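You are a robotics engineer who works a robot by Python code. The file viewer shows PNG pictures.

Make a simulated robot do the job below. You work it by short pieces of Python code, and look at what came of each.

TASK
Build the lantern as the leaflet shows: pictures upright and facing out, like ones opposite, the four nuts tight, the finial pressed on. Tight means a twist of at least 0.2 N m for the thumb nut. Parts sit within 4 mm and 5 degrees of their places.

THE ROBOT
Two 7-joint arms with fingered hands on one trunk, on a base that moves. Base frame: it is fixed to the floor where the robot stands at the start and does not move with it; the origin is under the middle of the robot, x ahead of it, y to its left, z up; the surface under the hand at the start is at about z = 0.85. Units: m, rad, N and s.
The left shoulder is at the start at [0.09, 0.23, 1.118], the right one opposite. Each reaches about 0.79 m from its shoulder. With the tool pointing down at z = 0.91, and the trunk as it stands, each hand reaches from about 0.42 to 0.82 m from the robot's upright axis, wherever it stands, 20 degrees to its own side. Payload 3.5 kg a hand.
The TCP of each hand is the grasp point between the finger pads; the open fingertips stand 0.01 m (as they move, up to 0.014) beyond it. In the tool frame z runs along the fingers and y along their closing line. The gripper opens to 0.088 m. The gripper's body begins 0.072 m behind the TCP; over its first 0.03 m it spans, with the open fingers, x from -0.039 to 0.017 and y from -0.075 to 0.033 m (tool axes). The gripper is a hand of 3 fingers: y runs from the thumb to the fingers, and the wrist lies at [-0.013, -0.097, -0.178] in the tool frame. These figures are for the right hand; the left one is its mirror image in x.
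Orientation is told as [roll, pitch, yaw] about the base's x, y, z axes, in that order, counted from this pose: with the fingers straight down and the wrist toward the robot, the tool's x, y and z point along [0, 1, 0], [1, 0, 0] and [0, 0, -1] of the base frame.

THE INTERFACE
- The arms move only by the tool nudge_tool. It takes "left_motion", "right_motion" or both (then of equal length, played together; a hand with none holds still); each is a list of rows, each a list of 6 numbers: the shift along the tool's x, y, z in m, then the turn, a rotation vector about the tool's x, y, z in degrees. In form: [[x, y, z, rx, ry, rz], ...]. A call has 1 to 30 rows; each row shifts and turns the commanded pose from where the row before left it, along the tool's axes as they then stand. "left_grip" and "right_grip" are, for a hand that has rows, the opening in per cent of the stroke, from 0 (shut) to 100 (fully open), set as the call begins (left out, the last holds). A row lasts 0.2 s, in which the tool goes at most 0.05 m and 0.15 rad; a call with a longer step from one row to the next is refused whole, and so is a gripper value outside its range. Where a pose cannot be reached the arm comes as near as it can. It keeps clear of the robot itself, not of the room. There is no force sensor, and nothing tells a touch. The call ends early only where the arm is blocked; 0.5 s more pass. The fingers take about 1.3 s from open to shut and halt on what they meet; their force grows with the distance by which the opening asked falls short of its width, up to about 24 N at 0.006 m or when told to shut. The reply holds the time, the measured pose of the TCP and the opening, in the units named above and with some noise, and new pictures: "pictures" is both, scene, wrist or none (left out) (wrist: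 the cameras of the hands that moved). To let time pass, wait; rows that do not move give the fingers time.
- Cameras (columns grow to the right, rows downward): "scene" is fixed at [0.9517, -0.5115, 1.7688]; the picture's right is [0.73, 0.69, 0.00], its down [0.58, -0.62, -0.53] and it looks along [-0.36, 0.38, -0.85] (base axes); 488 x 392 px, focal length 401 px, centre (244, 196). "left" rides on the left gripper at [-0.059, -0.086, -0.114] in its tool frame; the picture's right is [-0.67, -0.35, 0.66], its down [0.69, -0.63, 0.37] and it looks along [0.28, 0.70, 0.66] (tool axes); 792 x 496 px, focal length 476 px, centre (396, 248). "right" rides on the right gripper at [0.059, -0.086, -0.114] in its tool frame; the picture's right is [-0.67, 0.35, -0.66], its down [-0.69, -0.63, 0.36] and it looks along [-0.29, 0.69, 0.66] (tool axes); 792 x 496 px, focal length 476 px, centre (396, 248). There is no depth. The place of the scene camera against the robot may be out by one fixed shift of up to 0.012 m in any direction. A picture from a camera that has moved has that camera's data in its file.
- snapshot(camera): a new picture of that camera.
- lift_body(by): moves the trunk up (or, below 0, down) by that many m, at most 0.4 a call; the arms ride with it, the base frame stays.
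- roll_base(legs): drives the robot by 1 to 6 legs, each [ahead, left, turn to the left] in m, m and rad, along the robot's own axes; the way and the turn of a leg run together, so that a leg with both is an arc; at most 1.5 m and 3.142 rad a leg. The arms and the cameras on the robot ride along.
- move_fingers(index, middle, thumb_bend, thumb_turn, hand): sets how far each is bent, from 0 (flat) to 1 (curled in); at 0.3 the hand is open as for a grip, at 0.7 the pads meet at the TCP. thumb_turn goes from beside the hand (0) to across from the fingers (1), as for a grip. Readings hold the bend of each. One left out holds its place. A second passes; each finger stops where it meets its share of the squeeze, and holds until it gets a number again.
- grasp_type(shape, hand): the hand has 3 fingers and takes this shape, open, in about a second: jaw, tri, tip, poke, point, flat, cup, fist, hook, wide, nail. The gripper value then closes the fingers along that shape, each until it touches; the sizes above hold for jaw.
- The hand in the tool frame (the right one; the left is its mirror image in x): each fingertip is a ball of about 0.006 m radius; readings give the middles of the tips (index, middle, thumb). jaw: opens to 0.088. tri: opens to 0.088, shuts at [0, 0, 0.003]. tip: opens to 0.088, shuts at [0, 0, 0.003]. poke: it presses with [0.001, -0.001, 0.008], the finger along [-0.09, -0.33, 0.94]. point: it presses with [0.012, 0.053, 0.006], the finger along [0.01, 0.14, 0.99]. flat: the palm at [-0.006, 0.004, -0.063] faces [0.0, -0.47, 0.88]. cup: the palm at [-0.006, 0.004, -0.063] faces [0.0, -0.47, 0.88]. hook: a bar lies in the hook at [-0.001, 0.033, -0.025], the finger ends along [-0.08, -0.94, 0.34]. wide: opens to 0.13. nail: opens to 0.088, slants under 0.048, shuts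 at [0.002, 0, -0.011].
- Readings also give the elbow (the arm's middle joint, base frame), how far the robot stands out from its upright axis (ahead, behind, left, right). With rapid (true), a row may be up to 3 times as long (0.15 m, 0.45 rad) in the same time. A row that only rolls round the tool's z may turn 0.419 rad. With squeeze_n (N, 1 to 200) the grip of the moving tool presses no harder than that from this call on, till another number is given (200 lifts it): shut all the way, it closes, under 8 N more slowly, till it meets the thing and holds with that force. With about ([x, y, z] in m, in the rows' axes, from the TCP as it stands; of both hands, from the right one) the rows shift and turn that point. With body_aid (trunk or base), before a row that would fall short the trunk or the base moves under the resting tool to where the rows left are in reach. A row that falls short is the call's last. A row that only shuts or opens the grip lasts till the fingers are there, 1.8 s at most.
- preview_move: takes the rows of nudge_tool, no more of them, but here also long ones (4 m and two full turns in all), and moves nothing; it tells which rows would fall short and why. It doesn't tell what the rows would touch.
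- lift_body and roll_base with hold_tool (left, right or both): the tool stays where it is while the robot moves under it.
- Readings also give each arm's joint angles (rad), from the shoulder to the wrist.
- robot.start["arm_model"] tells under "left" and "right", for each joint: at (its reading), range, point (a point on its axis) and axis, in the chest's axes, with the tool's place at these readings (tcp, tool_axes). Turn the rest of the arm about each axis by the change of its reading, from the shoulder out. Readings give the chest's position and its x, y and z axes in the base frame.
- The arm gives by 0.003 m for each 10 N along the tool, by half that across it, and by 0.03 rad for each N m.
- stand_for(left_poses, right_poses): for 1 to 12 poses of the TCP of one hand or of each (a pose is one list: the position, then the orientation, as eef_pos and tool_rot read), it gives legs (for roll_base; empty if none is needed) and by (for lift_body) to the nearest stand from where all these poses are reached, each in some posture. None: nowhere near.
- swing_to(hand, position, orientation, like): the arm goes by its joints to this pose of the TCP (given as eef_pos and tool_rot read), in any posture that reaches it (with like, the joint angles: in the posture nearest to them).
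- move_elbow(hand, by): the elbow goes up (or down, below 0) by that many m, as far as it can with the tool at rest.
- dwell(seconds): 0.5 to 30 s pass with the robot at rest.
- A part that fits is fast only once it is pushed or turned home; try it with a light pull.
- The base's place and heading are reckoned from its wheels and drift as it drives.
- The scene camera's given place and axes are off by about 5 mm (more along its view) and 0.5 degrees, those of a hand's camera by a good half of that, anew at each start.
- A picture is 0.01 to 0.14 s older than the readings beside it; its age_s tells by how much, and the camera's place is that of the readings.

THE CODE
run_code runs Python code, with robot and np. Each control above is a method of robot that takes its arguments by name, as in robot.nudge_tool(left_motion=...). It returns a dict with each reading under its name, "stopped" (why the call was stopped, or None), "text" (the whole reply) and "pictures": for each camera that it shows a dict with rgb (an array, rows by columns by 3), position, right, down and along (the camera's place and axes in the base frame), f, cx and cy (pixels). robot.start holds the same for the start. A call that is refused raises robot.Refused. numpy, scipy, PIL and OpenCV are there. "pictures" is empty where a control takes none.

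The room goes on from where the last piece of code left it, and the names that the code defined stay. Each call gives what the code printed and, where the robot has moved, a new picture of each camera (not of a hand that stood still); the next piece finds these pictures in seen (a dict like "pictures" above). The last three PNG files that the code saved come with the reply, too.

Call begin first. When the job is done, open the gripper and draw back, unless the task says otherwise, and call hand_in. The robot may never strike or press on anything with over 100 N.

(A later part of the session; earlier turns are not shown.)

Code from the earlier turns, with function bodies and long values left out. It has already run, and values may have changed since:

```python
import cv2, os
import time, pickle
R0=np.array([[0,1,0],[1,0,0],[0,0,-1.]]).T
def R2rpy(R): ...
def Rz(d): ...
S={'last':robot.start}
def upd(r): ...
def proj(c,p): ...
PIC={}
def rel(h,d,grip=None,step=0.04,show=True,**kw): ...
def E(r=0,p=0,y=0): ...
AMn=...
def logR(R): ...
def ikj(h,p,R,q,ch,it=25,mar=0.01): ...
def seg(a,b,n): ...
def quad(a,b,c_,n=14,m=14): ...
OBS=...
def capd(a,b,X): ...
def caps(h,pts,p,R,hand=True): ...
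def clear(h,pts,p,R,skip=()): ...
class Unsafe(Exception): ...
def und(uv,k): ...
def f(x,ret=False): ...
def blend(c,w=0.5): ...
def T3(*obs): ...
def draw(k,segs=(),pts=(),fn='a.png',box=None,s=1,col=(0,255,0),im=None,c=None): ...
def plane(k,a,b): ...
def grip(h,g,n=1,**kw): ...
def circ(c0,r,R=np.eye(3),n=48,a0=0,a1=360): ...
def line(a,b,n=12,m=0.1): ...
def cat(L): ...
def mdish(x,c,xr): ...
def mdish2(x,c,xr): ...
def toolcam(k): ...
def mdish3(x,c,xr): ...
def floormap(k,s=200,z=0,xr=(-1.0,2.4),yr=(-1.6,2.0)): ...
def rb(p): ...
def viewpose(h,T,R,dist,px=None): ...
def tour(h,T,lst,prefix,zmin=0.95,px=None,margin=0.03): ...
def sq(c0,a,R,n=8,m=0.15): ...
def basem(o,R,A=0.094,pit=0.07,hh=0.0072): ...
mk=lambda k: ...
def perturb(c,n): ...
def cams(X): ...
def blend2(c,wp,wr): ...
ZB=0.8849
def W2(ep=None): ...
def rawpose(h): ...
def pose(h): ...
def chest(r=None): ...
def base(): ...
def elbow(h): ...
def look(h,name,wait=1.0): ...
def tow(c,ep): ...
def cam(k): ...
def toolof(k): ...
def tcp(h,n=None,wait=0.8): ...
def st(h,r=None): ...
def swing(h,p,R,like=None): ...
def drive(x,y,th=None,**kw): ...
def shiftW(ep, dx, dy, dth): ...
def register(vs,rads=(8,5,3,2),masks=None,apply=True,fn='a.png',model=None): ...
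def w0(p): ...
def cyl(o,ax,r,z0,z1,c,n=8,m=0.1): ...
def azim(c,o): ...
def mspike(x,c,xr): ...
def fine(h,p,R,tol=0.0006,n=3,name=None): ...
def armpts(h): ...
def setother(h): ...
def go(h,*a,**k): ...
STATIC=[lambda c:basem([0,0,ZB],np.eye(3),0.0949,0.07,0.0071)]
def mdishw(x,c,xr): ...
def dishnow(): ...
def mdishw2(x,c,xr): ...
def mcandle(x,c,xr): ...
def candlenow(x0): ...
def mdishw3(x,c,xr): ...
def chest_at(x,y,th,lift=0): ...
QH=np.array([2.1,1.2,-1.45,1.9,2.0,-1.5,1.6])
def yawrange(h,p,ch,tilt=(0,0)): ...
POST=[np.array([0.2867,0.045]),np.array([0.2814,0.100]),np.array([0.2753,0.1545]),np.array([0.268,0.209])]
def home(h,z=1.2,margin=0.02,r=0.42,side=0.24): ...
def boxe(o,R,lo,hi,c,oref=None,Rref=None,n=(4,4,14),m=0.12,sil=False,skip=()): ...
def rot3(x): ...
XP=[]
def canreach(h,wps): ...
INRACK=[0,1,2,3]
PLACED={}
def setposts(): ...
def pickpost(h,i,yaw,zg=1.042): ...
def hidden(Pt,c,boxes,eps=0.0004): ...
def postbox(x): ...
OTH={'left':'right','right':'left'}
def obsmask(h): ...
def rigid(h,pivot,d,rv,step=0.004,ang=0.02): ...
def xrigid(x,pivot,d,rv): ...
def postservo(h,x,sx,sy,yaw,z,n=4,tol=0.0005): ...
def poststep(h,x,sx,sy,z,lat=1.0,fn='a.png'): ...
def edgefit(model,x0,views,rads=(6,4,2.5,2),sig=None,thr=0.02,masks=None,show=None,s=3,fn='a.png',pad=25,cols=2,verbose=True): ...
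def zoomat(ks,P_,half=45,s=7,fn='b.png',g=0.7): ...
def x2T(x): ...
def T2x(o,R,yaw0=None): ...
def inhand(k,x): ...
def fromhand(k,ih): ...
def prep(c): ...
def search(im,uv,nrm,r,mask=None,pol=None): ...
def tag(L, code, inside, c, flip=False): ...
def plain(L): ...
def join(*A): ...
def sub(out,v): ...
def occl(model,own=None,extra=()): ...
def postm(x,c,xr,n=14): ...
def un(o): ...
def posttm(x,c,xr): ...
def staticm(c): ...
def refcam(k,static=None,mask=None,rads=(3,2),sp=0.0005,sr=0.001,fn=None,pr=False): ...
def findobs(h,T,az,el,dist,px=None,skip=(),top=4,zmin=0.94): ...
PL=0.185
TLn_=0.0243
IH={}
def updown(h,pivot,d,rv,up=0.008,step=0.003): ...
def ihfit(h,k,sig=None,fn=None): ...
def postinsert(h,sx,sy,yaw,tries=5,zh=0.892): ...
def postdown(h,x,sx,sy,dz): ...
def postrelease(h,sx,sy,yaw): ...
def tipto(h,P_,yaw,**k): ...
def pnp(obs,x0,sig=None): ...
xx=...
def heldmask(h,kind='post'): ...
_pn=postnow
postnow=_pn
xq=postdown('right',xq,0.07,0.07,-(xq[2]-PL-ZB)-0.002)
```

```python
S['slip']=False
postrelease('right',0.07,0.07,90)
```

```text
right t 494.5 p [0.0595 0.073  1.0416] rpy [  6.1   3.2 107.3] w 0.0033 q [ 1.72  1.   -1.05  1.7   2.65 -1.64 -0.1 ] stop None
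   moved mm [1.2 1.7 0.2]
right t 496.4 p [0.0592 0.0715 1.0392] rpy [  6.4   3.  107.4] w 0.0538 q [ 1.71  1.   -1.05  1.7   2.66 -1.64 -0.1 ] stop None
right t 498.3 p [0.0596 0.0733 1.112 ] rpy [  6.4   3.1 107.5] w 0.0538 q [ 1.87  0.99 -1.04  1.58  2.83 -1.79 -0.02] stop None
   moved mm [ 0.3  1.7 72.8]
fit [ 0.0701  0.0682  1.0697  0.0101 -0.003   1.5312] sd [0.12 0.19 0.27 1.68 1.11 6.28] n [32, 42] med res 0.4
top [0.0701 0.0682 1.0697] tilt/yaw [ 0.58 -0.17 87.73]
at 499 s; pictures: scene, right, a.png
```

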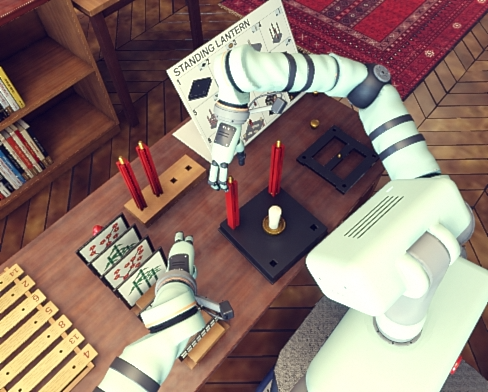

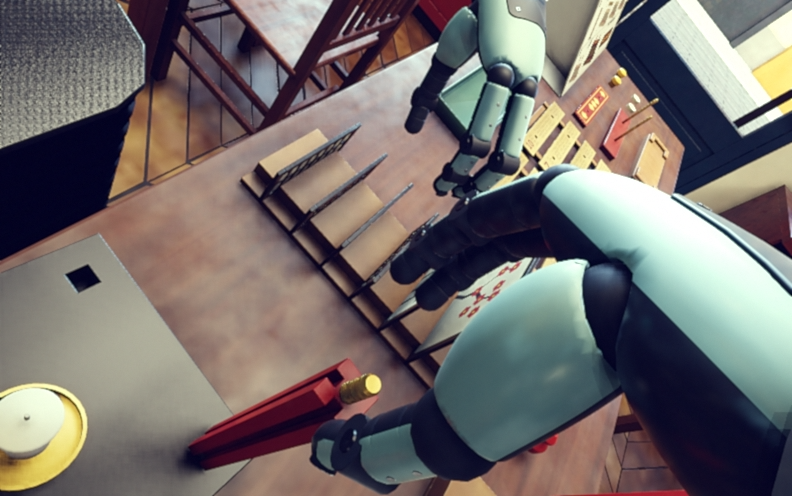

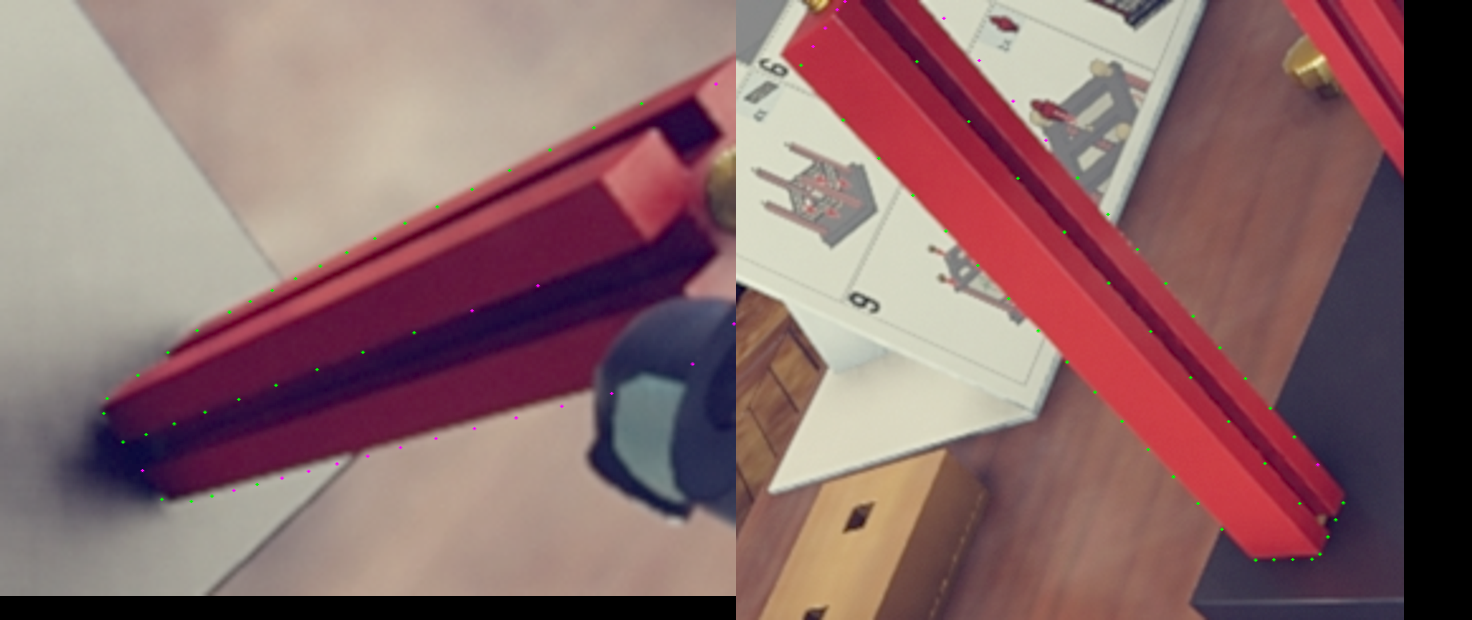

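```python
_search=search
def search(im,uv,nrm,r,mask=None,pol=None):
    if pol is not None and r<=2: pol=(np.where((pol[0]==1)|(pol[0]==4),0,pol[0]),pol[1])
    return _search(im,uv,nrm,r,mask,pol)
E1=w0([0.8144,-0.4993,0.85])[:2];E2=w0([0.779,0.3765,0.85])[:2]
def edgedist(x,y):
    d=(E2-E1)/np.linalg.norm(E2-E1);nn=np.array([d[1],-d[0]]);return (np.array([x,y])-E1)@nn
print(edgedist(*base()[:2]))
def standsearch(h,poses,xs,ys,ths,lifts=(0,),skip=(),top=8,mar=0.15):
    res=[];OBS.pop('other',None)
    for th in ths:
      for x in xs:
        for y in ys:
          need=0.25*abs(np.cos(np.radians(th-7)))+0.25*abs(np.sin(np.radians(th-7)))*0.9
          if edgedist(x,y)<min(need,0.31)+0.01: continue
          for lf in lifts:
            ch=chest_at(x,y,th,lf);q=QH.copy();worst=9;mm=9;ok=True
            rel_=(np.degrees(R2rpy(poses[0][1])[2])-th+180)%360-180
            for k in np.linspace(0.3,1,4): q,e,pts=ikj(h,poses[0][0],Rz(-rel_*(1-k))@poses[0][1],q,ch,15,0.05)
            for p,R in poses:
                q,e,pts=ikj(h,np.asarray(p,float),R,q,ch,30,0.05)
                if e>0.001: ok=False;break
                worst=min(worst,clear(h,pts,np.asarray(p,float),R,skip)[0]);rg=AMn[h]['rg'];mm=min(mm,np.minimum(q-rg[:,0],rg[:,1]-q).min(),abs(q[5]),q[3]-0.3)
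            if ok: res.append((round(min(mm,0.4)+5*min(worst,0.06),2),x,y,th,lf,round(mm,2),worst,q.round(2)))
    res.sort(key=lambda a:-a[0])
    for r in res[:top]: print(r)
    return res
t0=time.time()
ps=[(np.array([-0.07,0.07,z]),E(0,0,180)) for z in (1.10,1.04)]
print('right');standsearch('right',ps,np.arange(-0.6,-0.35,0.06).round(2),np.arange(-0.5,0.2,0.1).round(2),[45,60,75],top=6)
print('left');standsearch('left',ps,np.arange(-0.62,-0.35,0.06).round(2),np.arange(0.0,0.7,0.1).round(2),[-45,-60,-75],top=6);print(time.time()-t0)
```

```text
0.2742328345733094
right
left
5.239490985870361
at 499 s; pictures: none, as the robot has not moved
```

```python
def standfor(h,poses):
    o,Q=W2();L=[[float(v) for v in np.r_[o+Q@np.asarray(p,float),R2rpy(Q@R)]] for p,R in poses]
    r=robot.stand_for(**{h+'_poses':L});b=base().copy()
    if r.get('legs') is not None:
        for a,l,t in r['legs']: b=b+[np.cos(b[2])*a-np.sin(b[2])*l,np.sin(b[2])*a+np.cos(b[2])*l,t]
    print(h,r['text'].replace('\n',' '),'->',b[:2].round(2),np.degrees(b[2]).round(),'edge',edgedist(*b[:2]).round(2))
for h in ['left','right']: standfor(h,ps)
for stand in [(-0.45,-0.1,60,0),(-0.45,0.05,70,0),(-0.5,0.1,80,0),(-0.5,-0.05,90,0),(-0.45,-0.25,80,0)]:
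    print(stand,yawrange('right',[-0.07,0.07,1.07],chest_at(*stand)))
for stand in [(-0.47,0.25,-60,0),(-0.47,0.1,-70,0),(-0.5,0.1,-80,0),(-0.5,0.2,-90,0),(-0.5,0.4,-70,0)]:
    print(stand,yawrange('left',[-0.07,0.07,1.07],chest_at(*stand)))
for stand in [(-0.39,0.2,20,0),(-0.40,0.3,10,0),(-0.40,0.3,30,0),(-0.41,0.4,10,0),(-0.41,0.4,-10,0)]:
    print(stand,[yawrange('right',[*POST[i],1.07],chest_at(*stand)) for i in (2,3)])
for stand in [(-0.37,0.0,0,0),(-0.36,-0.1,0,0),(-0.36,-0.1,-20,0),(-0.35,-0.15,10,0),(-0.38,0,-30,0)]:
    print(stand,[yawrange('left',[*POST[i],1.07],chest_at(*stand)) for i in (2,3)])
```

```text
left legs: [[0.0, -0.075, 0.0]] by: 0.0 -> [-0.39  0.01] 7.0 edge 0.27
right legs: [] by: 0.0 -> [-0.4   0.08] 7.0 edge 0.27
(-0.45, -0.1, 60, 0) None
(-0.45, 0.05, 70, 0) None
(-0.5, 0.1, 80, 0) None
(-0.5, -0.05, 90, 0) None
(-0.45, -0.25, 80, 0) [0, 150]
(-0.47, 0.25, -60, 0) None
(-0.47, 0.1, -70, 0) None
(-0.5, 0.1, -80, 0) None
(-0.5, 0.2, -90, 0) None
(-0.5, 0.4, -70, 0) [-150, 10]
(-0.39, 0.2, 20, 0) [[-80, 120], [-70, 120]]
(-0.4, 0.3, 10, 0) [[-90, 100], [-80, 100]]
(-0.4, 0.3, 30, 0) [[-80, 90], [-70, 100]]
(-0.41, 0.4, 10, 0) [[-100, 80], [-90, 90]]
(-0.41, 0.4, -10, 0) [[-50, 40], [-50, 50]]
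(-0.37, 0.0, 0, 0) [[-90, 90], [-90, 90]]
(-0.36, -0.1, 0, 0) [[-90, 100], [-90, 100]]
(-0.36, -0.1, -20, 0) [[-90, 80], [-80, 90]]
(-0.35, -0.15, 10, 0) [[-70, 90], [-60, 100]]
(-0.38, 0, -30, 0) [[-90, 70], [-70, 70]]
at 499 s; pictures: scene
```

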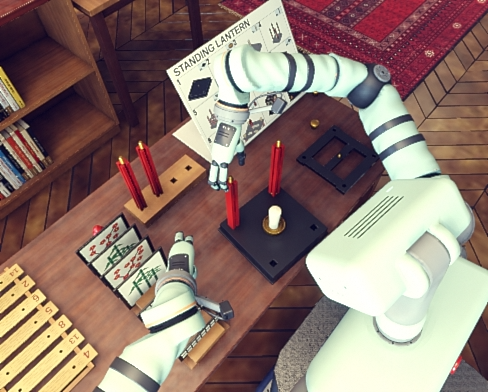

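```python
setposts()
for i in (2,3):
    g=np.r_[XP[i][:2],1.042]
    print('right',i);standsearch('right',[(g+[0,0,0.07],E(0,0,-83.6)),(g,E(0,0,-83.6))],[-0.40,-0.43,-0.46],np.arange(0.25,0.6,0.06).round(2),[0,10,20,30],top=3,skip=('posts',))
    print('left',i);standsearch('left',[(g+[0,0,0.07],E(0,0,96.4)),(g,E(0,0,96.4))],[-0.35,-0.37,-0.39],np.arange(-0.3,0.1,0.06).round(2),[-20,-10,0,10],top=3,skip=('posts',))
```

```text
right 2
left 2
right 3
left 3
(np.float64(0.2), -0.39, np.float64(-0.12), 0, 0, np.float64(-0.1), np.float64(0.081), array([ 2.08,  0.72, -1.95,  0.67,  2.42, -2.25,  2.7 ]))
at 499 s; pictures: none, as the robot has not moved
```

```python
g=np.r_[XP[2][:2],1.042]
standsearch('right',[(g+[-0.05,0,0],E(0,0,-83.6)),(g,E(0,0,-83.6)),(g+[0,0,0.035],E(0,0,-83.6))],[-0.41,-0.43,-0.45,-0.47],np.arange(0.25,0.6,0.05).round(2),[0,10,20,30],top=5,skip=('posts',),lifts=(0,))
for y in (0.25,0.3,0.35,0.4,0.45): print(y,edgedist(-0.43,y))
standfor('right',[(g+[0,0,0.07],E(0,0,-83.6)),(g,E(0,0,-83.6))])
standfor('left',[(g+[0,0,0.07],E(0,0,96.4)),(g,E(0,0,96.4))])
print(canreach('right',[(np.r_[XP[0][:2],1.11],E(0,0,96.4)),(np.r_[XP[0][:2],1.04],E(0,0,96.4))]))
print(canreach('right',[(np.r_[XP[2][:2],1.08],E(0,0,96.4)),(np.r_[XP[2][:2],1.04],E(0,0,96.4))]))
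```

```text
(np.float64(0.38), -0.45, np.float64(0.45), 10, 0, np.float64(0.08), np.float64(0.114), array([ 2.01,  0.76, -1.78,  0.38,  2.16, -2.18,  2.31]))
(np.float64(0.38), -0.47, np.float64(0.35), 20, 0, np.float64(0.08), np.float64(0.095), array([ 2.05,  0.89, -1.86,  0.58,  2.32, -2.33,  2.61]))
(np.float64(0.36), -0.47, np.float64(0.25), 30, 0, np.float64(0.06), np.float64(0.105), array([ 2.23,  0.95, -2.34,  0.77,  2.65, -2.22,  2.74]))
(np.float64(0.33), -0.47, np.float64(0.3), 20, 0, np.float64(0.03), np.float64(0.09), array([ 2.04,  0.69, -1.93,  0.33,  2.42, -2.35,  2.57]))
(np.float64(0.2), -0.43, np.float64(0.3), 10, 0, np.float64(-0.1), np.float64(0.087), array([ 2.07,  0.42, -1.98,  0.2 ,  2.52, -2.38,  2.55]))
0.25 0.2812736584293601
0.3 0.2752161699357463
0.35 0.26915868144213256
0.4 0.26310119294851886
0.45 0.2570437044549051
right legs: [[0.15, 0.075, 0.0], [0.0, 0.0, 0.262]] by: 0.0 -> [-0.26  0.18] 22.0 edge 0.12
left legs: [[0.15, -0.075, 0.0], [0.0, 0.0, -0.262]] by: 0.0 -> [-0.24  0.03] -8.0 edge 0.12
right hand would fall short: row 1, 2 (row 1: the arm is stretched; short by 0.042 m and 0.035 rad; the last pose is in reach with the trunk moved by -0.1 m; with body_aid the robot looks for a place 
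right hand would fall short: row 1, 2 (row 1: the arm is stretched; short by 0.05 m and 0.052 rad; no clear posture reaches the last pose from here; it does with the base 0.1 m ahead and 0.0 to the le
at 499 s; pictures: scene
```

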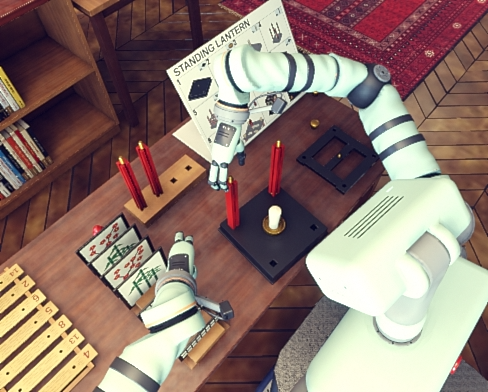

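```python
HELD={'left':[],'right':[]}
def clear(h,pts,p,R,skip=()):
    best=(9,None,None);C=caps(h,pts,p,R)
    for nm,a,b,r in C+[('held',p+R@a,p+R@b,r) for a,b,r in HELD[h]]:
        for k,X in OBS.items():
            if k in skip or (nm,k) in skip: continue
            d=capd(a,b,X)-r
            if d<best[0]:best=(round(float(d),3),nm,k)
        d=min(a[2],b[2])-r-0.85
        if d<best[0] and nm!='held':best=(round(float(d),3),nm,'table')
    return best
def pickpost(h,x,yaw,zg=1.042,sq_=11,rack=None):
    R=E(0,0,yaw);off=np.array([-0.0018 if h=='right' else 0.0018,-0.001,0]);g=np.r_[x[:2],zg]-R@off
    go(h,np.r_[g[:2],1.118],R,grip=62)
    if rack is not None: INRACK.remove(rack)
    setposts()
    for i in range(2):
        look(h,'pp0');xm=edgefit(occl(postm,lambda x:[postbox(x)]),x,['pp0'],rads=(6,4,2),sig=[.002,.002,.0003,.003,.003,.01],masks=[heldmask2(h)],fn=None,verbose=False)
        p,Rt=toolof('pp0');d=np.r_[xm[:2],0]-R@off-np.r_[p[:2],0];print('  post seen',xm[:3],'shift',(d*1000).round(1),S['n'])
        if i==0: rel(h,d+[0,0,zg+0.012-p[2]],step=0.012,show=False)
    rel(h,d+[0,0,zg-p[2]],step=0.004,show=False)
    look(h,'pp1');xm=edgefit(occl(postm,lambda x:[postbox(x)]),xm,['pp1'],rads=(6,4,2),sig=[.002,.002,.0003,.003,.003,.01],masks=[heldmask2(h)],fn=None,verbose=False)
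    o,Ri=inhand('pp1',xm);print('  in hand before closing',(o*1000).round(1))
    if abs(o[0]-off[0])>0.001:
        p,Rt=pose(h);rel(h,Rt@[o[0]-off[0],0,0]+[0,0,0.004],show=False);rel(h,[0,0,-0.004],step=0.002,show=False)
        look(h,'pp1');xm=edgefit(occl(postm,lambda x:[postbox(x)]),xm,['pp1'],rads=(6,4,2),sig=[.002,.002,.0003,.003,.003,.01],masks=[heldmask2(h)],fn=None,verbose=False)
        o,Ri=inhand('pp1',xm);print('  in hand before closing',(o*1000).round(1))
    grip(h,0,squeeze_n=sq_);upd(robot.dwell(seconds=1.0));print(S['last'][h+'_fingertips'],S['last'][h+'_grip_width'])
    look(h,'pp2',0);IH[h]=inhand('pp2',xm)
def heldmask2(h):
    m=np.ones((496,792),np.uint8)*255
    pl=np.array([(792,100),(540,160),(420,220),(385,262),(395,290),(425,312),(470,295),(432,360),(410,398),(340,412),(308,445),(320,475),(400,496),(792,496)])
    if h=='left': pl=np.stack([791-pl[:,0],pl[:,1]-8],1)
    cv2.fillPoly(m,[pl],0);return m
go('right',[0.02,0.0,1.19],E(0,0,60));home('right')
go('left',[0.1,0.23,1.14],E(0,0,6))
XP[3][5]=XP[2][5]=np.radians(6.4)
pickpost('left',XP[3],6.4,rack=3)
rel('left',[0,0,0.035],step=0.004);rel('left',[0,0,0.035],step=0.01);look('left','pp4')
t,o,R=ihfit('left','pp4',sig=[.002,.002,.0005,.02,.02,.02],fn='a.png');IH['left']=(o,R);print(t,o,S['last']['left_fingertips'])
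```

```text
right t 501.7 p [ 0.0201 -0.0016  1.1921] rpy [ 0.  -0.1 59.6] w 0.0538 q [ 2.12  1.44 -1.06  1.99  2.55 -1.58  0.76] stop None
   err mm [ 0.1 -1.6  2.1] deg [ 0.  -0.  -0.4] clear (0.15, 'palm', 'lantern')
right t 504.2 p [ 0.0455 -0.1002  1.1996] rpy [0.  0.1 7.8] w 0.0538 q [ 2.34  1.61 -1.27  2.07  2.43 -1.97  1.65] stop None
left t 506.4 p [0.1003 0.2309 1.1402] rpy [-0.3  0.1  5.9] w 0.0525 q [ 2.31  1.06 -1.47  1.82  2.09 -1.7   1.78] stop None
   err mm [0.3 0.9 0.2] deg [-0.3  0.  -0.1] clear (0.168, 'cam', 'lantern')
left t 508.0 p [0.2697 0.2067 1.1191] rpy [0.1 0.2 6.4] w 0.0547 q [ 2.13  0.58 -1.41  0.91  1.92 -1.58  1.28] stop None
   err mm [-0.2 -0.8  1.1] deg [ 0.1  0.2 -0. ] clear (0.082, 'palm', 'posts')
  post seen [0.268 0.209 1.07 ] shift [-1.   1.9  0. ] [50]
  post seen [0.2687 0.21   1.0699] shift [-0.3 -0.3  0. ] [45]
  in hand before closing [  3.    1.1 -28.5]
  in hand before closing [  2.6   1.6 -27.8]
left t 518.7 p [0.2705 0.208  1.0421] rpy [0.  0.  6.4] w 0.0111 q [ 2.03  0.63 -1.48  1.1   1.8  -1.43  1.38] stop None
[[-0.0058, 0.0075, 0.004], [0.0095, 0.0093, 0.0029], [0.0, -0.0138, 0.0011]] 0.0096
left t 521.7 p [0.2686 0.2092 1.0769] rpy [0.  0.  6.4] w 0.0097 q [ 2.08  0.62 -1.45  1.04  1.86 -1.5   1.34] stop None
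   moved mm [-2.   1.2 34.9]
left t 523.0 p [0.2692 0.2094 1.1121] rpy [-0.   0.1  6.4] w 0.0095 q [ 2.13  0.59 -1.42  0.94  1.92 -1.57  1.29] stop None
   moved mm [ 0.6  0.3 35.2]
[0.0031 0.0005 0.1814] [ 0.0011 -0.0042 -0.0278] [[-0.0058, 0.008, 0.0027], [0.0103, 0.009, 0.0029], [-0.0006, -0.0148, 0.0032]]
at 524 s; pictures: scene, right, left, a.png
```

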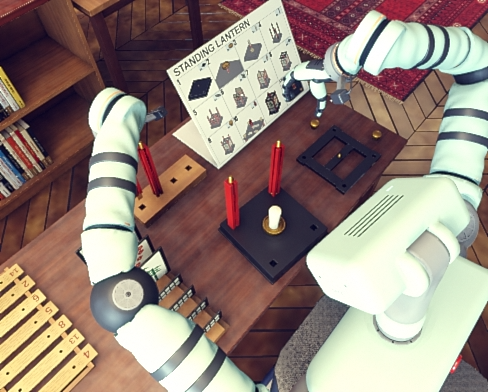

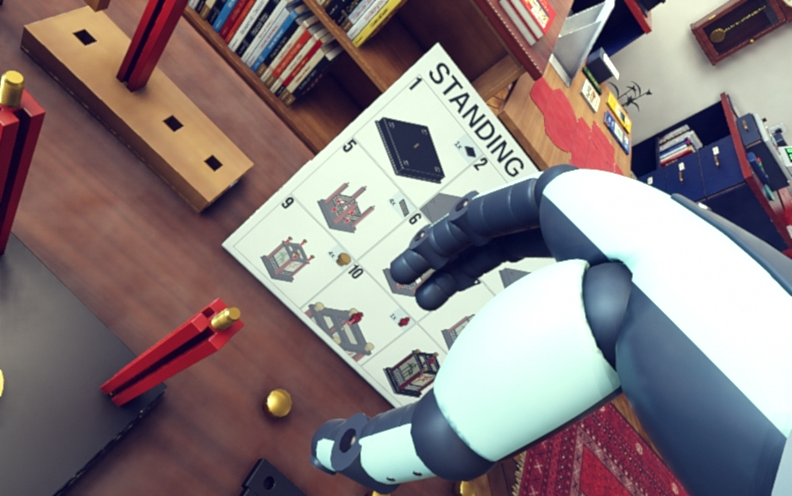

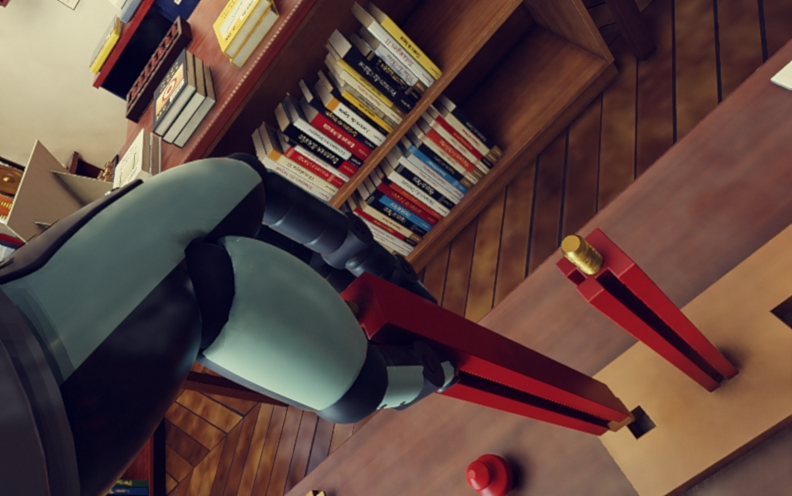

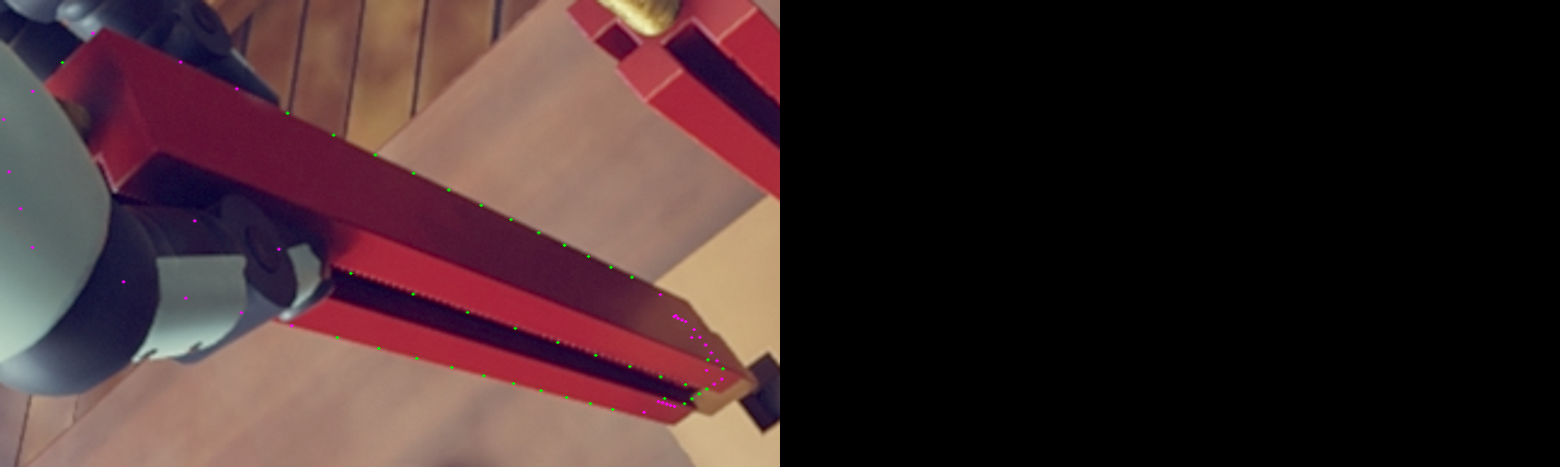

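```python
def score(model,x,cs,masks,ims=None):
    t=0
    for i,(c,mk_) in enumerate(zip(cs,masks)):
        im=ims[i] if ims else prep(c);out=model(x,c,x);Pt,Tn=out[:2]
        uv=proj(c,Pt);tt=proj(c,Pt+Tn*1e-4)-uv;tt/=np.linalg.norm(tt,axis=1)[:,None]+1e-12;nr=np.stack([-tt[:,1],tt[:,0]],1)
        d,m,ok=_search(im,uv,nr,2,mk_,out[2] if len(out)>2 else None);t+=(np.minimum(m,0.08)*np.exp(-0.5*(d/1.2)**2))[ok].sum()
    return t
def postfit(h,cs,masks,x0,sig,fn='a.png',rads=(5,3,2)):
    model=occl(posttm,lambda x:[postbox(x)],[postbox(v) for v in PLACED.values()]);ims=[prep(c) for c in cs];best=(-1,None)
    for a in np.radians(np.arange(-2,2.1,0.5)):
        for b in np.radians(np.arange(-2,2.1,0.5)):
            x=xrigid(x0,x0[:3]-[0,0,0.03],np.zeros(3),np.array([a,b,0]));s_=score(model,x,cs,masks,ims)
            if s_>best[0]:best=(s_,x)
    x=edgefit(model,best[1],cs,rads=rads,sig=sig,masks=masks,s=4,fn=fn,verbose=False);S['score']=score(model,x,cs,masks,ims);return x
def postnow(h,rads=(5,3,2),fn='a.png',sig=None,nmin=22):
    look(h,'pa',1.0);look(OTH[h],'pb',0);x0=fromhand('pa',IH[h]);S['occ']=[postbox(x0)]
    ms=[heldmask(h),obsmask(OTH[h])];cs=[refcam('pa',mask=ms[0]),refcam('pb',mask=ms[1])]
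    x=postfit(h,cs,ms,x0,sig or [.001,.001,.0005,.01,.01,.015],fn,rads)
    tip=x[:3]-rot3(x[3:6])[:,2]*(PL+TLn_);i_=inhand('pa',x)
    print('  tip',tip,'tilt/yaw',np.degrees(x[3:6]).round(1),'res',S['res'].round(2),S['n'],'sc',S['score'].round(1),'tcp',toolof('pa')[0],'inhand',(i_[0]*1000).round(1),'w',S['last'][h+'_grip_width'])
    if min(S['n'])<nmin or S['last'][h+'_grip_width']<0.006: raise Unsafe('poor fit or grip %s'%S['n'])
    return x,tip
IH['left']=(np.array([0.0015,-0.003,-0.0278]),R0.T)
x=postfit('left',[cam('pp4')],[heldmask('left')],fromhand('pp4',IH['left']),[.001,.001,.0003,.01,.01,.015]);IH['left']=inhand('pp4',x);print(IH['left'][0],np.degrees(logR(IH['left'][1]@R0)))
HELD['left']=[(np.array([0,0,0.]),np.array([0,0,0.182]),0.015)]
OBS['strips']=np.vstack([quad(w0([x,-0.49,0.86]),w0([x,-0.35,0.86]),w0([x,-0.49,0.925]),8,3) for x in (0.60,0.65,0.70,0.75)])
tipto('left',[0.20,0.16,0.95],6,step=0.02,skip=[('held','posts')])
tipto('left',[0.05,0.16,0.96],0,step=0.02)
tipto('left',[-0.03,0.13,0.96],-30,step=0.02)
drive(-0.47,0.02,7)
```

```text
[ 0.0023 -0.0023 -0.0277] [ 0.9862 -0.9698  0.875 ]
left t 525.5 p [0.202  0.1572 1.1295] rpy [ 1.1 -1.1  6.5] w 0.0091 q [ 2.25  0.65 -1.48  1.27  1.98 -1.65  1.6 ] stop None
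   err mm [-1.  -1.3 -2.1] deg [ 0.2 -0.1 -0.4] clear (0.034, 'held', 'panels')
left t 527.9 p [0.0519 0.1585 1.1436] rpy [ 0.8 -1.2  1. ] w 0.0091 q [ 2.42  0.94 -1.47  1.91  2.14 -1.7   1.92] stop None
   err mm [-0.9  0.3  2. ] deg [-0.2 -0.2  0.2] clear (0.059, 'held', 'panels')
left t 529.5 p [-0.0268  0.1258  1.1405] rpy [  0.9  -0.5 -29. ] w 0.0089 q [ 2.31  1.02 -1.23  2.12  2.16 -1.53  1.55] stop None
   err mm [ 1.6 -1.2 -1.1] deg [0.2 0.4 0.1] clear (0.07, 'held', 'strips')
base [-0.4694  0.016 ] 7.1 [0.481, 0.252, 0.408, 0.545] None epoch 3
at 531 s; pictures: scene, right, left, a.png
```

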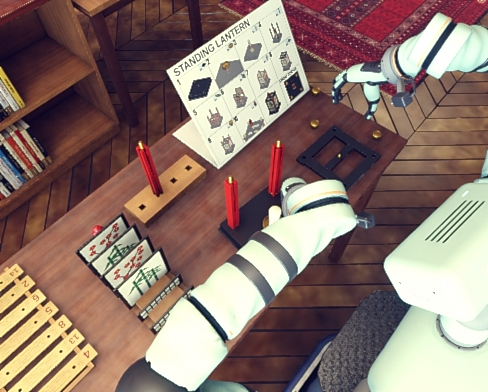

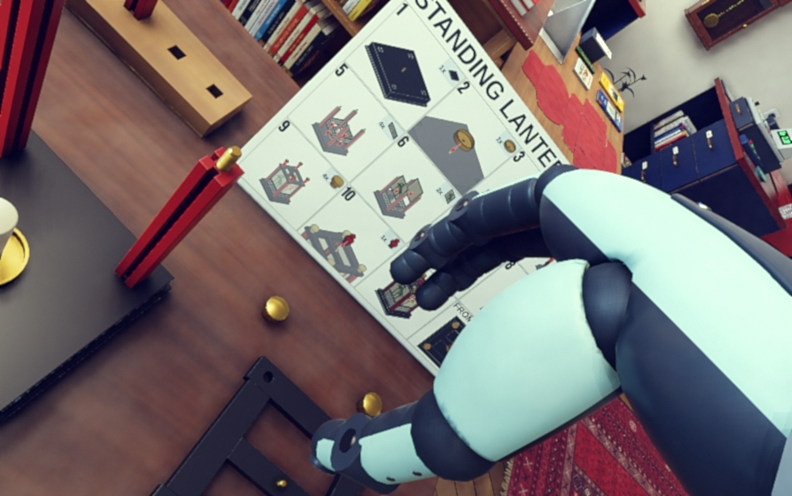

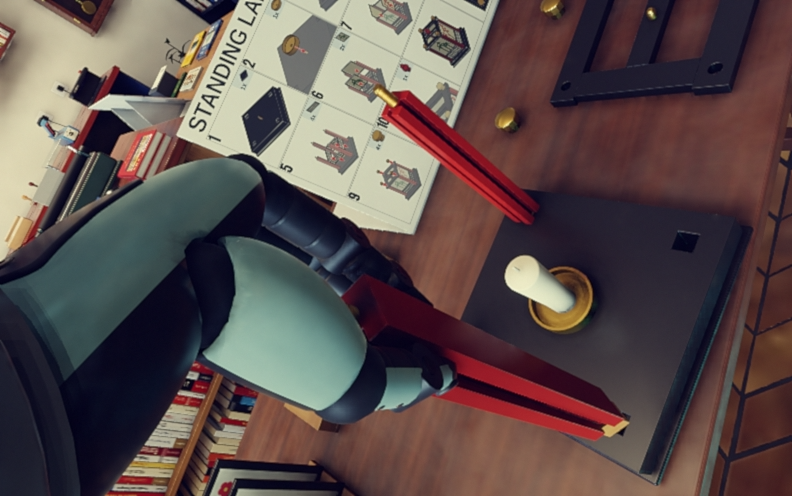

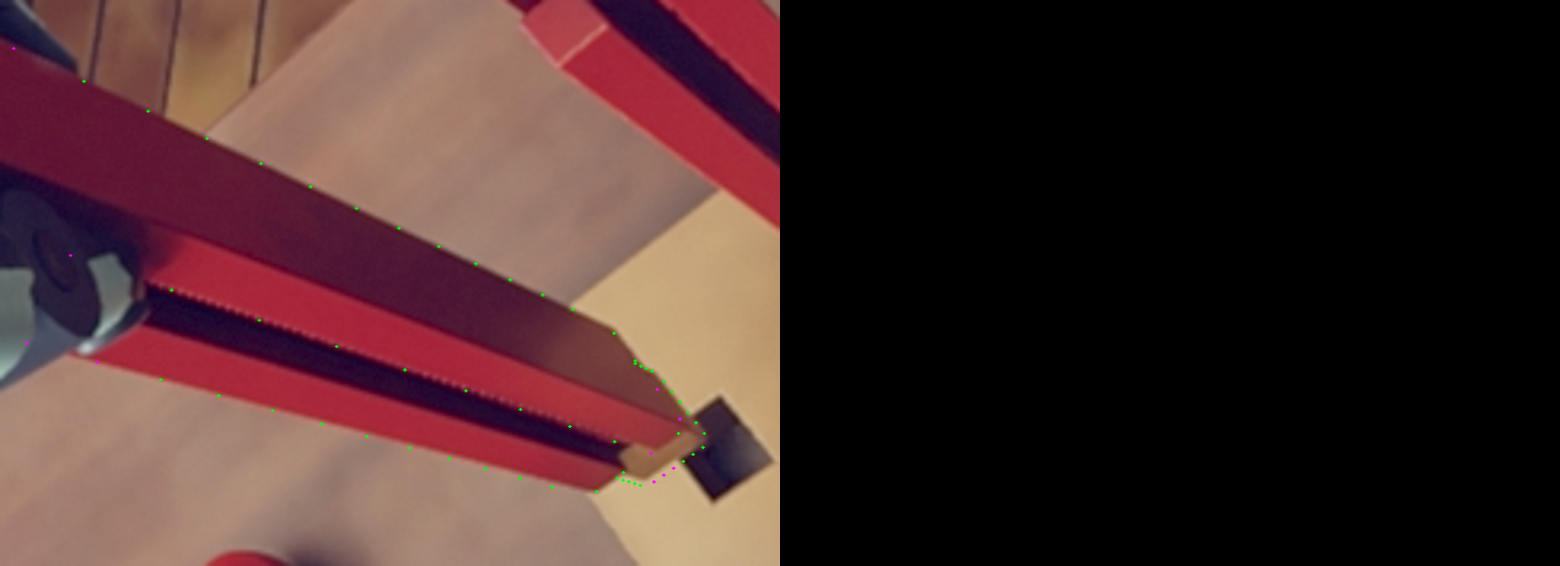

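```python
def reg(vs,masks=None,rads=(10,6,3,2),fn=None,apply=True):
    cs=[cam(k) for k in vs];outs={id(c):STATIC[0](c) for c in cs}
    def m(x,c,xr):
        out=outs[id(c)];Q=Rz(np.degrees(x[3]));return (out[0]@Q.T+x[:3],out[1]@Q.T,out[2])
    x=edgefit(m,[0,0,0,0],cs,rads=rads,sig=[.02,.02,.0005,.05],masks=masks or [obsmask(c['h']) for c in cs],fn=fn)
    if apply: shiftW(PIC[vs[0]]['ep'],x[0],x[1],x[3])
    return x
look('left','e1');look('right','e2',0);S['occ']=[postbox(fromhand('e1',IH['left']))]
reg(['e1','e2'],[heldmask('left'),obsmask('right')],fn='b.png')
Rr_=E(0,-15,55);pr=viewpose('right',[-0.07,-0.07,0.92],Rr_,0.31,(150,170));print(pr)
tipto('left',[-0.075,0.0,0.93],-60,step=0.02)
tipto('left',[-0.07,-0.07,0.905],-90,step=0.02)
OBS['held']=seg([-0.07,-0.07,0.89],[-0.07,-0.07,1.1],12)
go('right',pr+[0,-0.02,0.08],Rr_);go('right',pr,Rr_);del OBS['held']
xq,tip=postnow('left');IH['left']=inhand('pa',xq)
```

```text
fit [-0.0002  0.0001 -0.0006  0.0009] sd [0.07 0.05 0.16 0.58] n [160, 100] med res 0.34
[-0.0499 -0.2264  1.0356]
left t 533.7 p [-0.0748 -0.0036  1.1101] rpy [  0.8  -0.7 -59.3] w 0.0091 q [ 2.06  0.8  -1.09  1.95  2.09 -1.38  0.96] stop None
   err mm [ 0.4 -0.2 -1.5] deg [ 0.1  0.3 -0.1] clear (0.056, 'held', 'candle')
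left t 535.2 p [-0.0713 -0.073   1.0863] rpy [  1.3  -1.  -89.2] w 0.009 q [ 1.93  0.51 -0.99  1.66  2.22 -1.42  0.35] stop None
   err mm [ 0.6 -0.1 -0.3] deg [-0.  -0.3 -0.1] clear (0.058, 'held', 'candle')
right t 537.7 p [-0.0489 -0.2472  1.116 ] rpy [  0.3 -15.2  55. ] w 0.0538 q [ 2.06  2.2  -1.46  2.18  2.69 -1.16 -0.15] stop None
   err mm [ 1.  -0.8  0.4] deg [0.4 0.1 0.1] clear (0.121, 'palm', 'other')
right t 539.3 p [-0.0491 -0.227   1.0356] rpy [ -0.2 -15.1  55.2] w 0.0538 q [ 1.99  2.22 -1.65  2.35  2.47 -0.84 -0.28] stop None
   err mm [ 0.9 -0.6  0. ] deg [-0.1 -0.2  0.1] clear (0.098, 'palm', 'other')
  tip [-0.064  -0.0685  0.9048] tilt/yaw [  0.2  -1.6 -91.2] res 0.32 [56, 42] sc 5.3 tcp [-0.0711 -0.0739  1.0865] inhand [  1.9  -3.9 -27.6] w 0.009
at 540 s; pictures: scene, right, left, b.png, a.png
```

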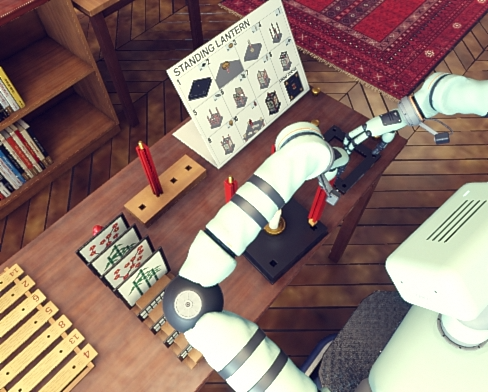

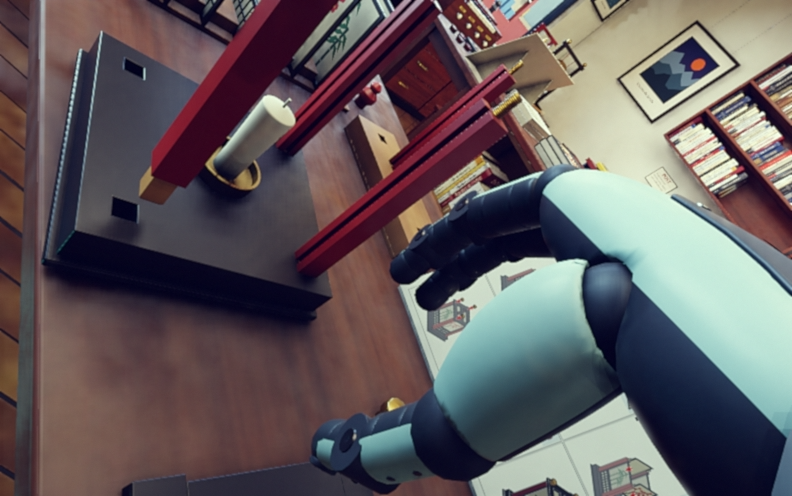

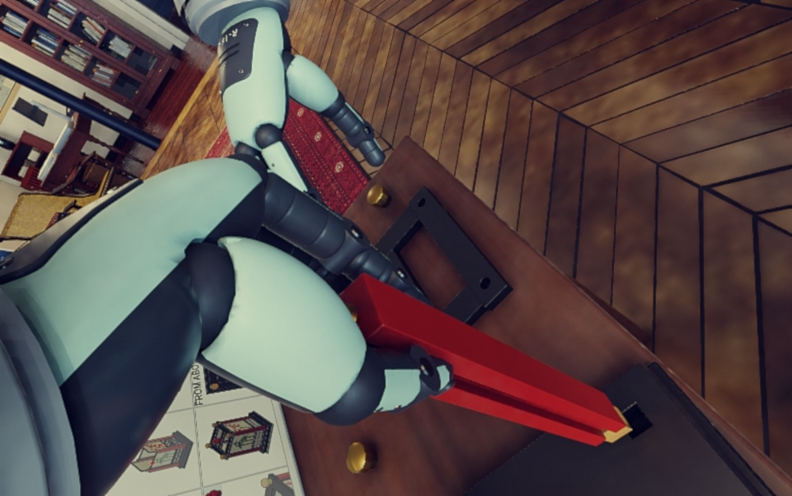

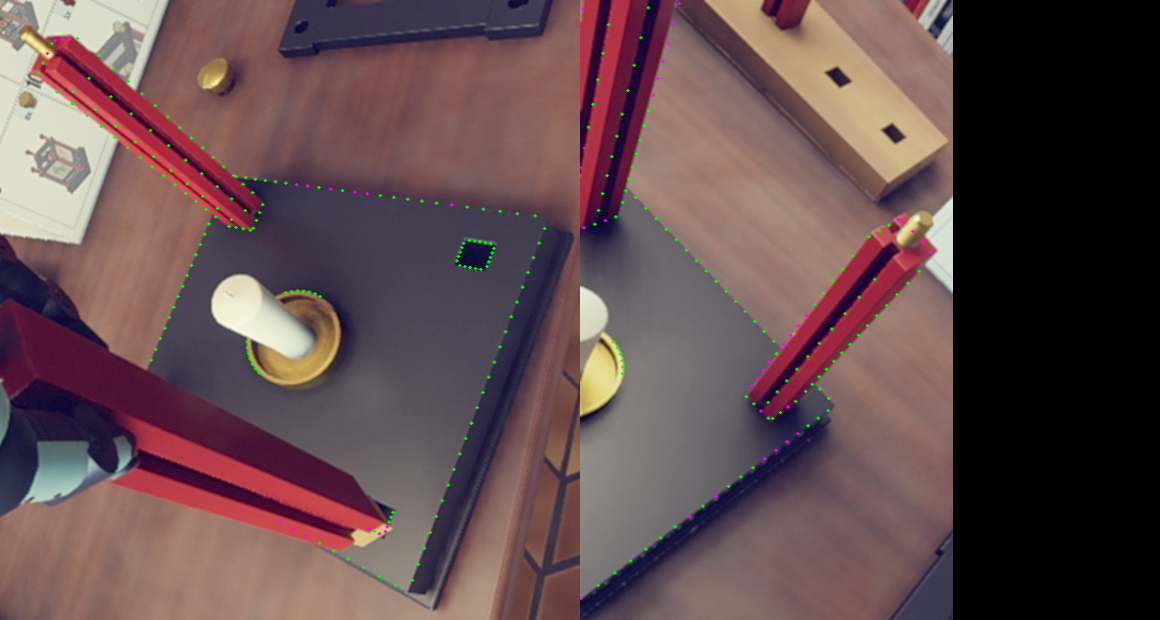

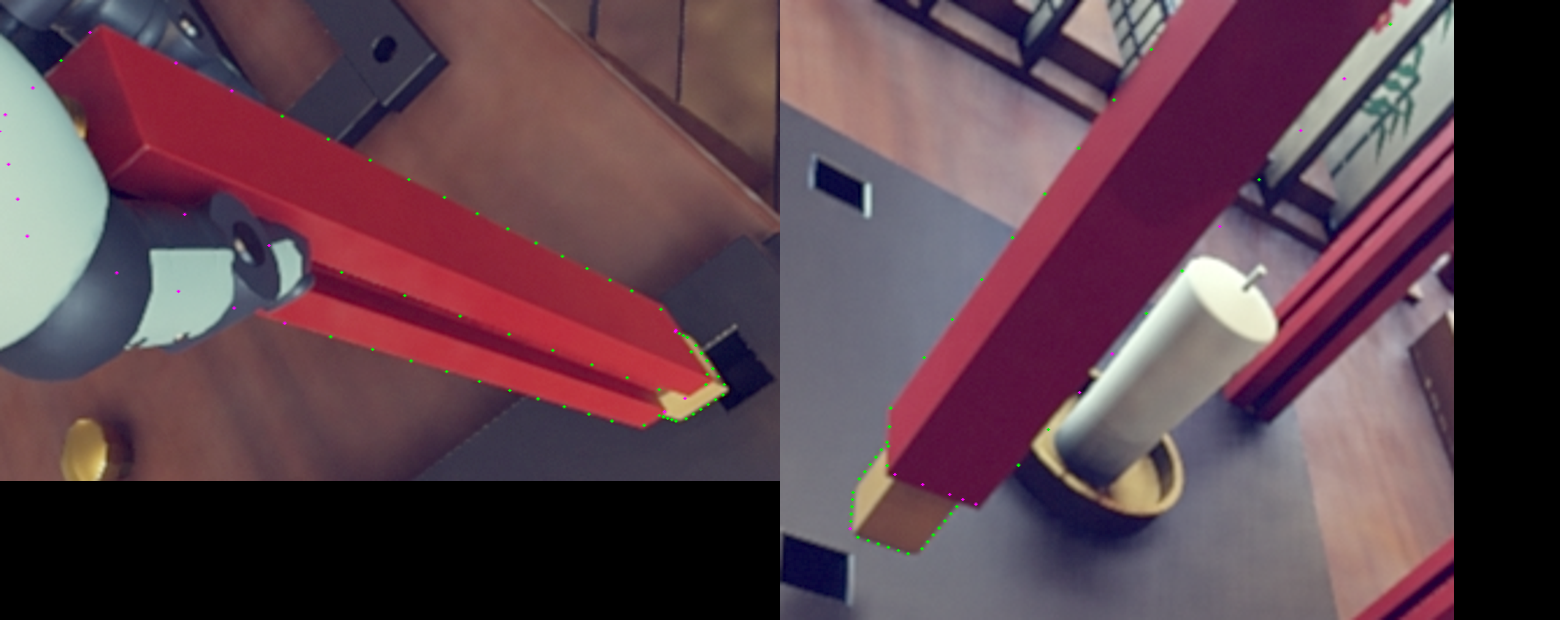

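```python
xq,tip,ok=postinsert('left',-0.07,-0.07,-90,tries=1);print(S['last']['left_fingertips'])
zoomat(['pa','pb'],[-0.07,-0.07,0.888])
```

```text
tip [-0.0639 -0.0685  0.9049] tilt/yaw [  0.2  -1.7 -92.3] res 0.39 [57, 43] sc 5.5 tcp [-0.0711 -0.0739  1.0865] inhand [  1.8  -4.2 -27.6] w 0.009
  tip [-0.074  -0.0723  0.892 ] tilt/yaw [ -1.2   0.3 -94. ] res 0.37 [56, 51] sc 6.3 tcp [-0.0725 -0.0749  1.0751] inhand [ -0.1  -6.4 -26.2] w 0.0083
  tip [-0.0687 -0.0712  0.8921] tilt/yaw [ -0.3  -0.1 -89.6] res 0.45 [57, 54] sc 6.0 tcp [-0.0687 -0.076   1.0751] inhand [  0.2  -5.7 -26.3] w 0.0083
  tip [-0.0717 -0.0719  0.8923] tilt/yaw [ -0.3   0.5 -87.7] res 0.32 [56, 50] sc 6.0 tcp [-0.0707 -0.0756  1.0749] inhand [  1.5  -4.6 -26.7] w 0.0092
  tip [-0.0707 -0.0682  0.8923] tilt/yaw [ -0.1   0.2 -90.1] res 0.42 [56, 51] sc 6.0 tcp [-0.0703 -0.0739  1.0752] inhand [  1.   -6.  -26.4] w 0.0092
  tip [-0.07   -0.0701  0.8782] tilt/yaw [ -0.3   0.1 -89.7] res 0.35 [37, 34] sc 4.1 tcp [-0.0696 -0.0734  1.061 ] inhand [  0.5  -4.6 -26.4] w 0.0101
tcp dz -0.0142 asked -0.0133
entered
[[-0.0054, 0.007, 0.0027], [0.0098, 0.0092, 0.0029], [0.0004, -0.0158, 0.0029]]
at 555 s; pictures: scene, left, a.png, b.png
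```

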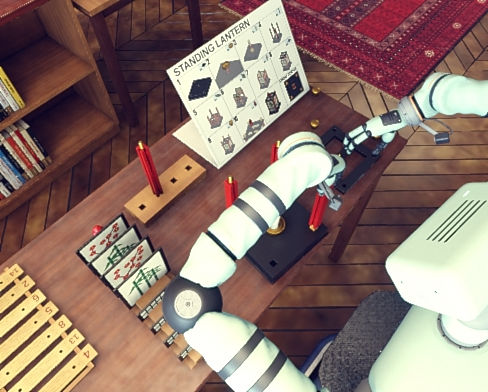

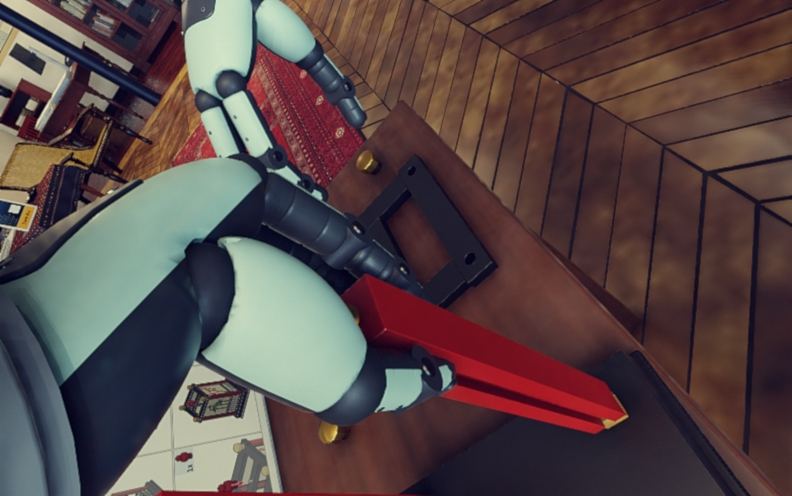

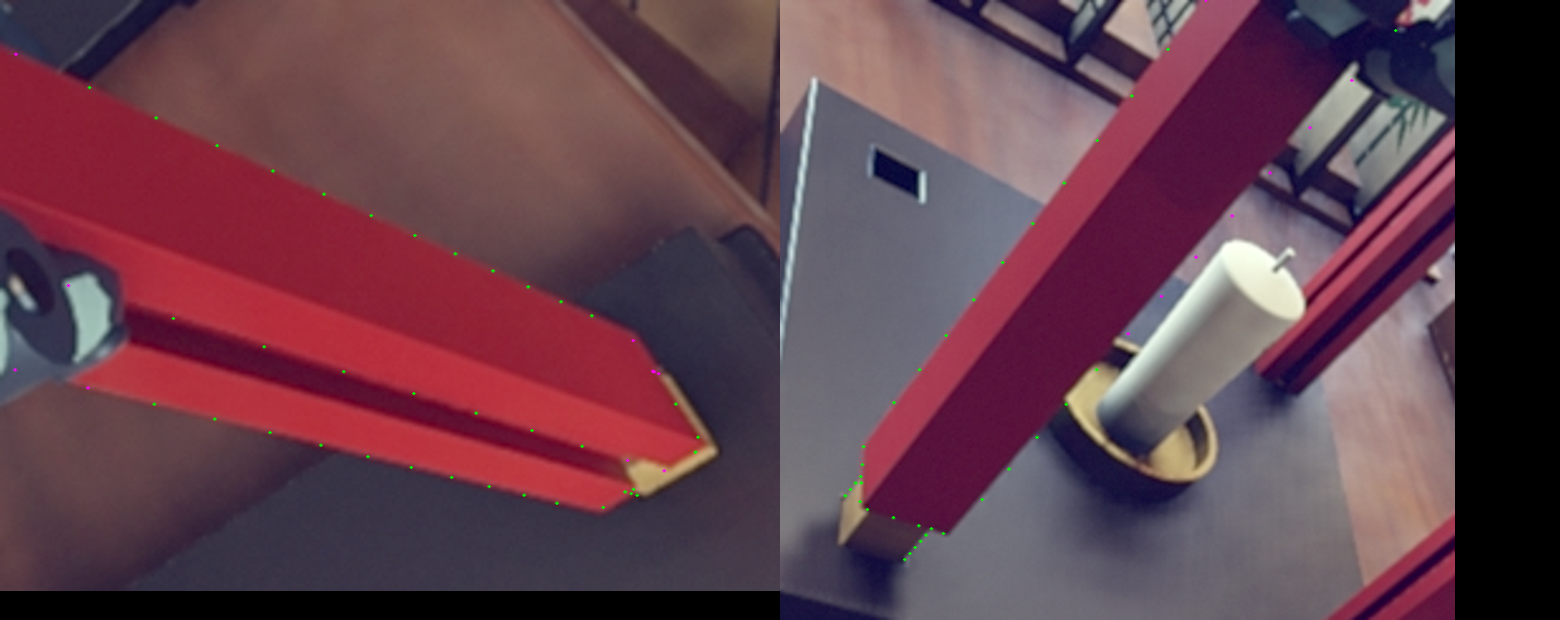

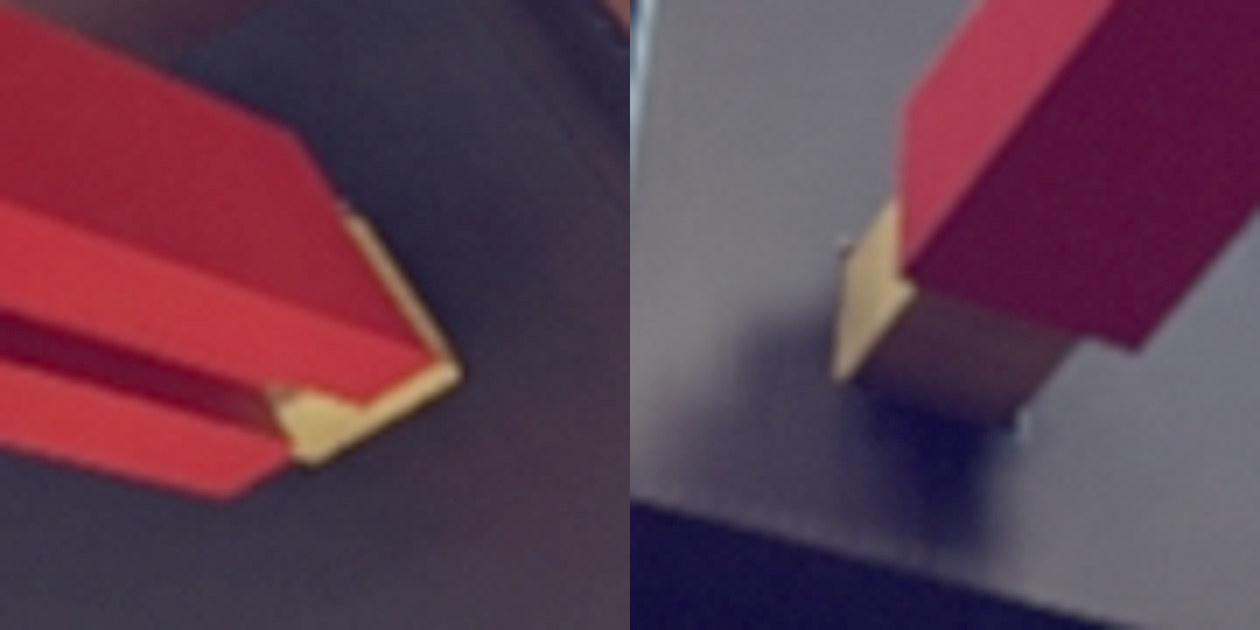

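```python
import inspect, time
xq=postdown('left',xq,-0.07,-0.07,-0.010)
print(xq)
```

```text
  tip [-0.0706 -0.0696  0.8676] tilt/yaw [ -0.1  -0.2 -90.4] res 0.31 [40, 27] sc 3.9 tcp [-0.0713 -0.0758  1.0527] inhand [  0.8  -6.5 -24.2] w 0.0101
  shoulder gap mm 7.0 tcp dz -8.4 asked -10.0 top [-0.0712 -0.0694  1.0769]
[-0.0712 -0.0694  1.0769 -0.001  -0.0033 -1.5782]
at 557 s; pictures: scene, left, a.png
```

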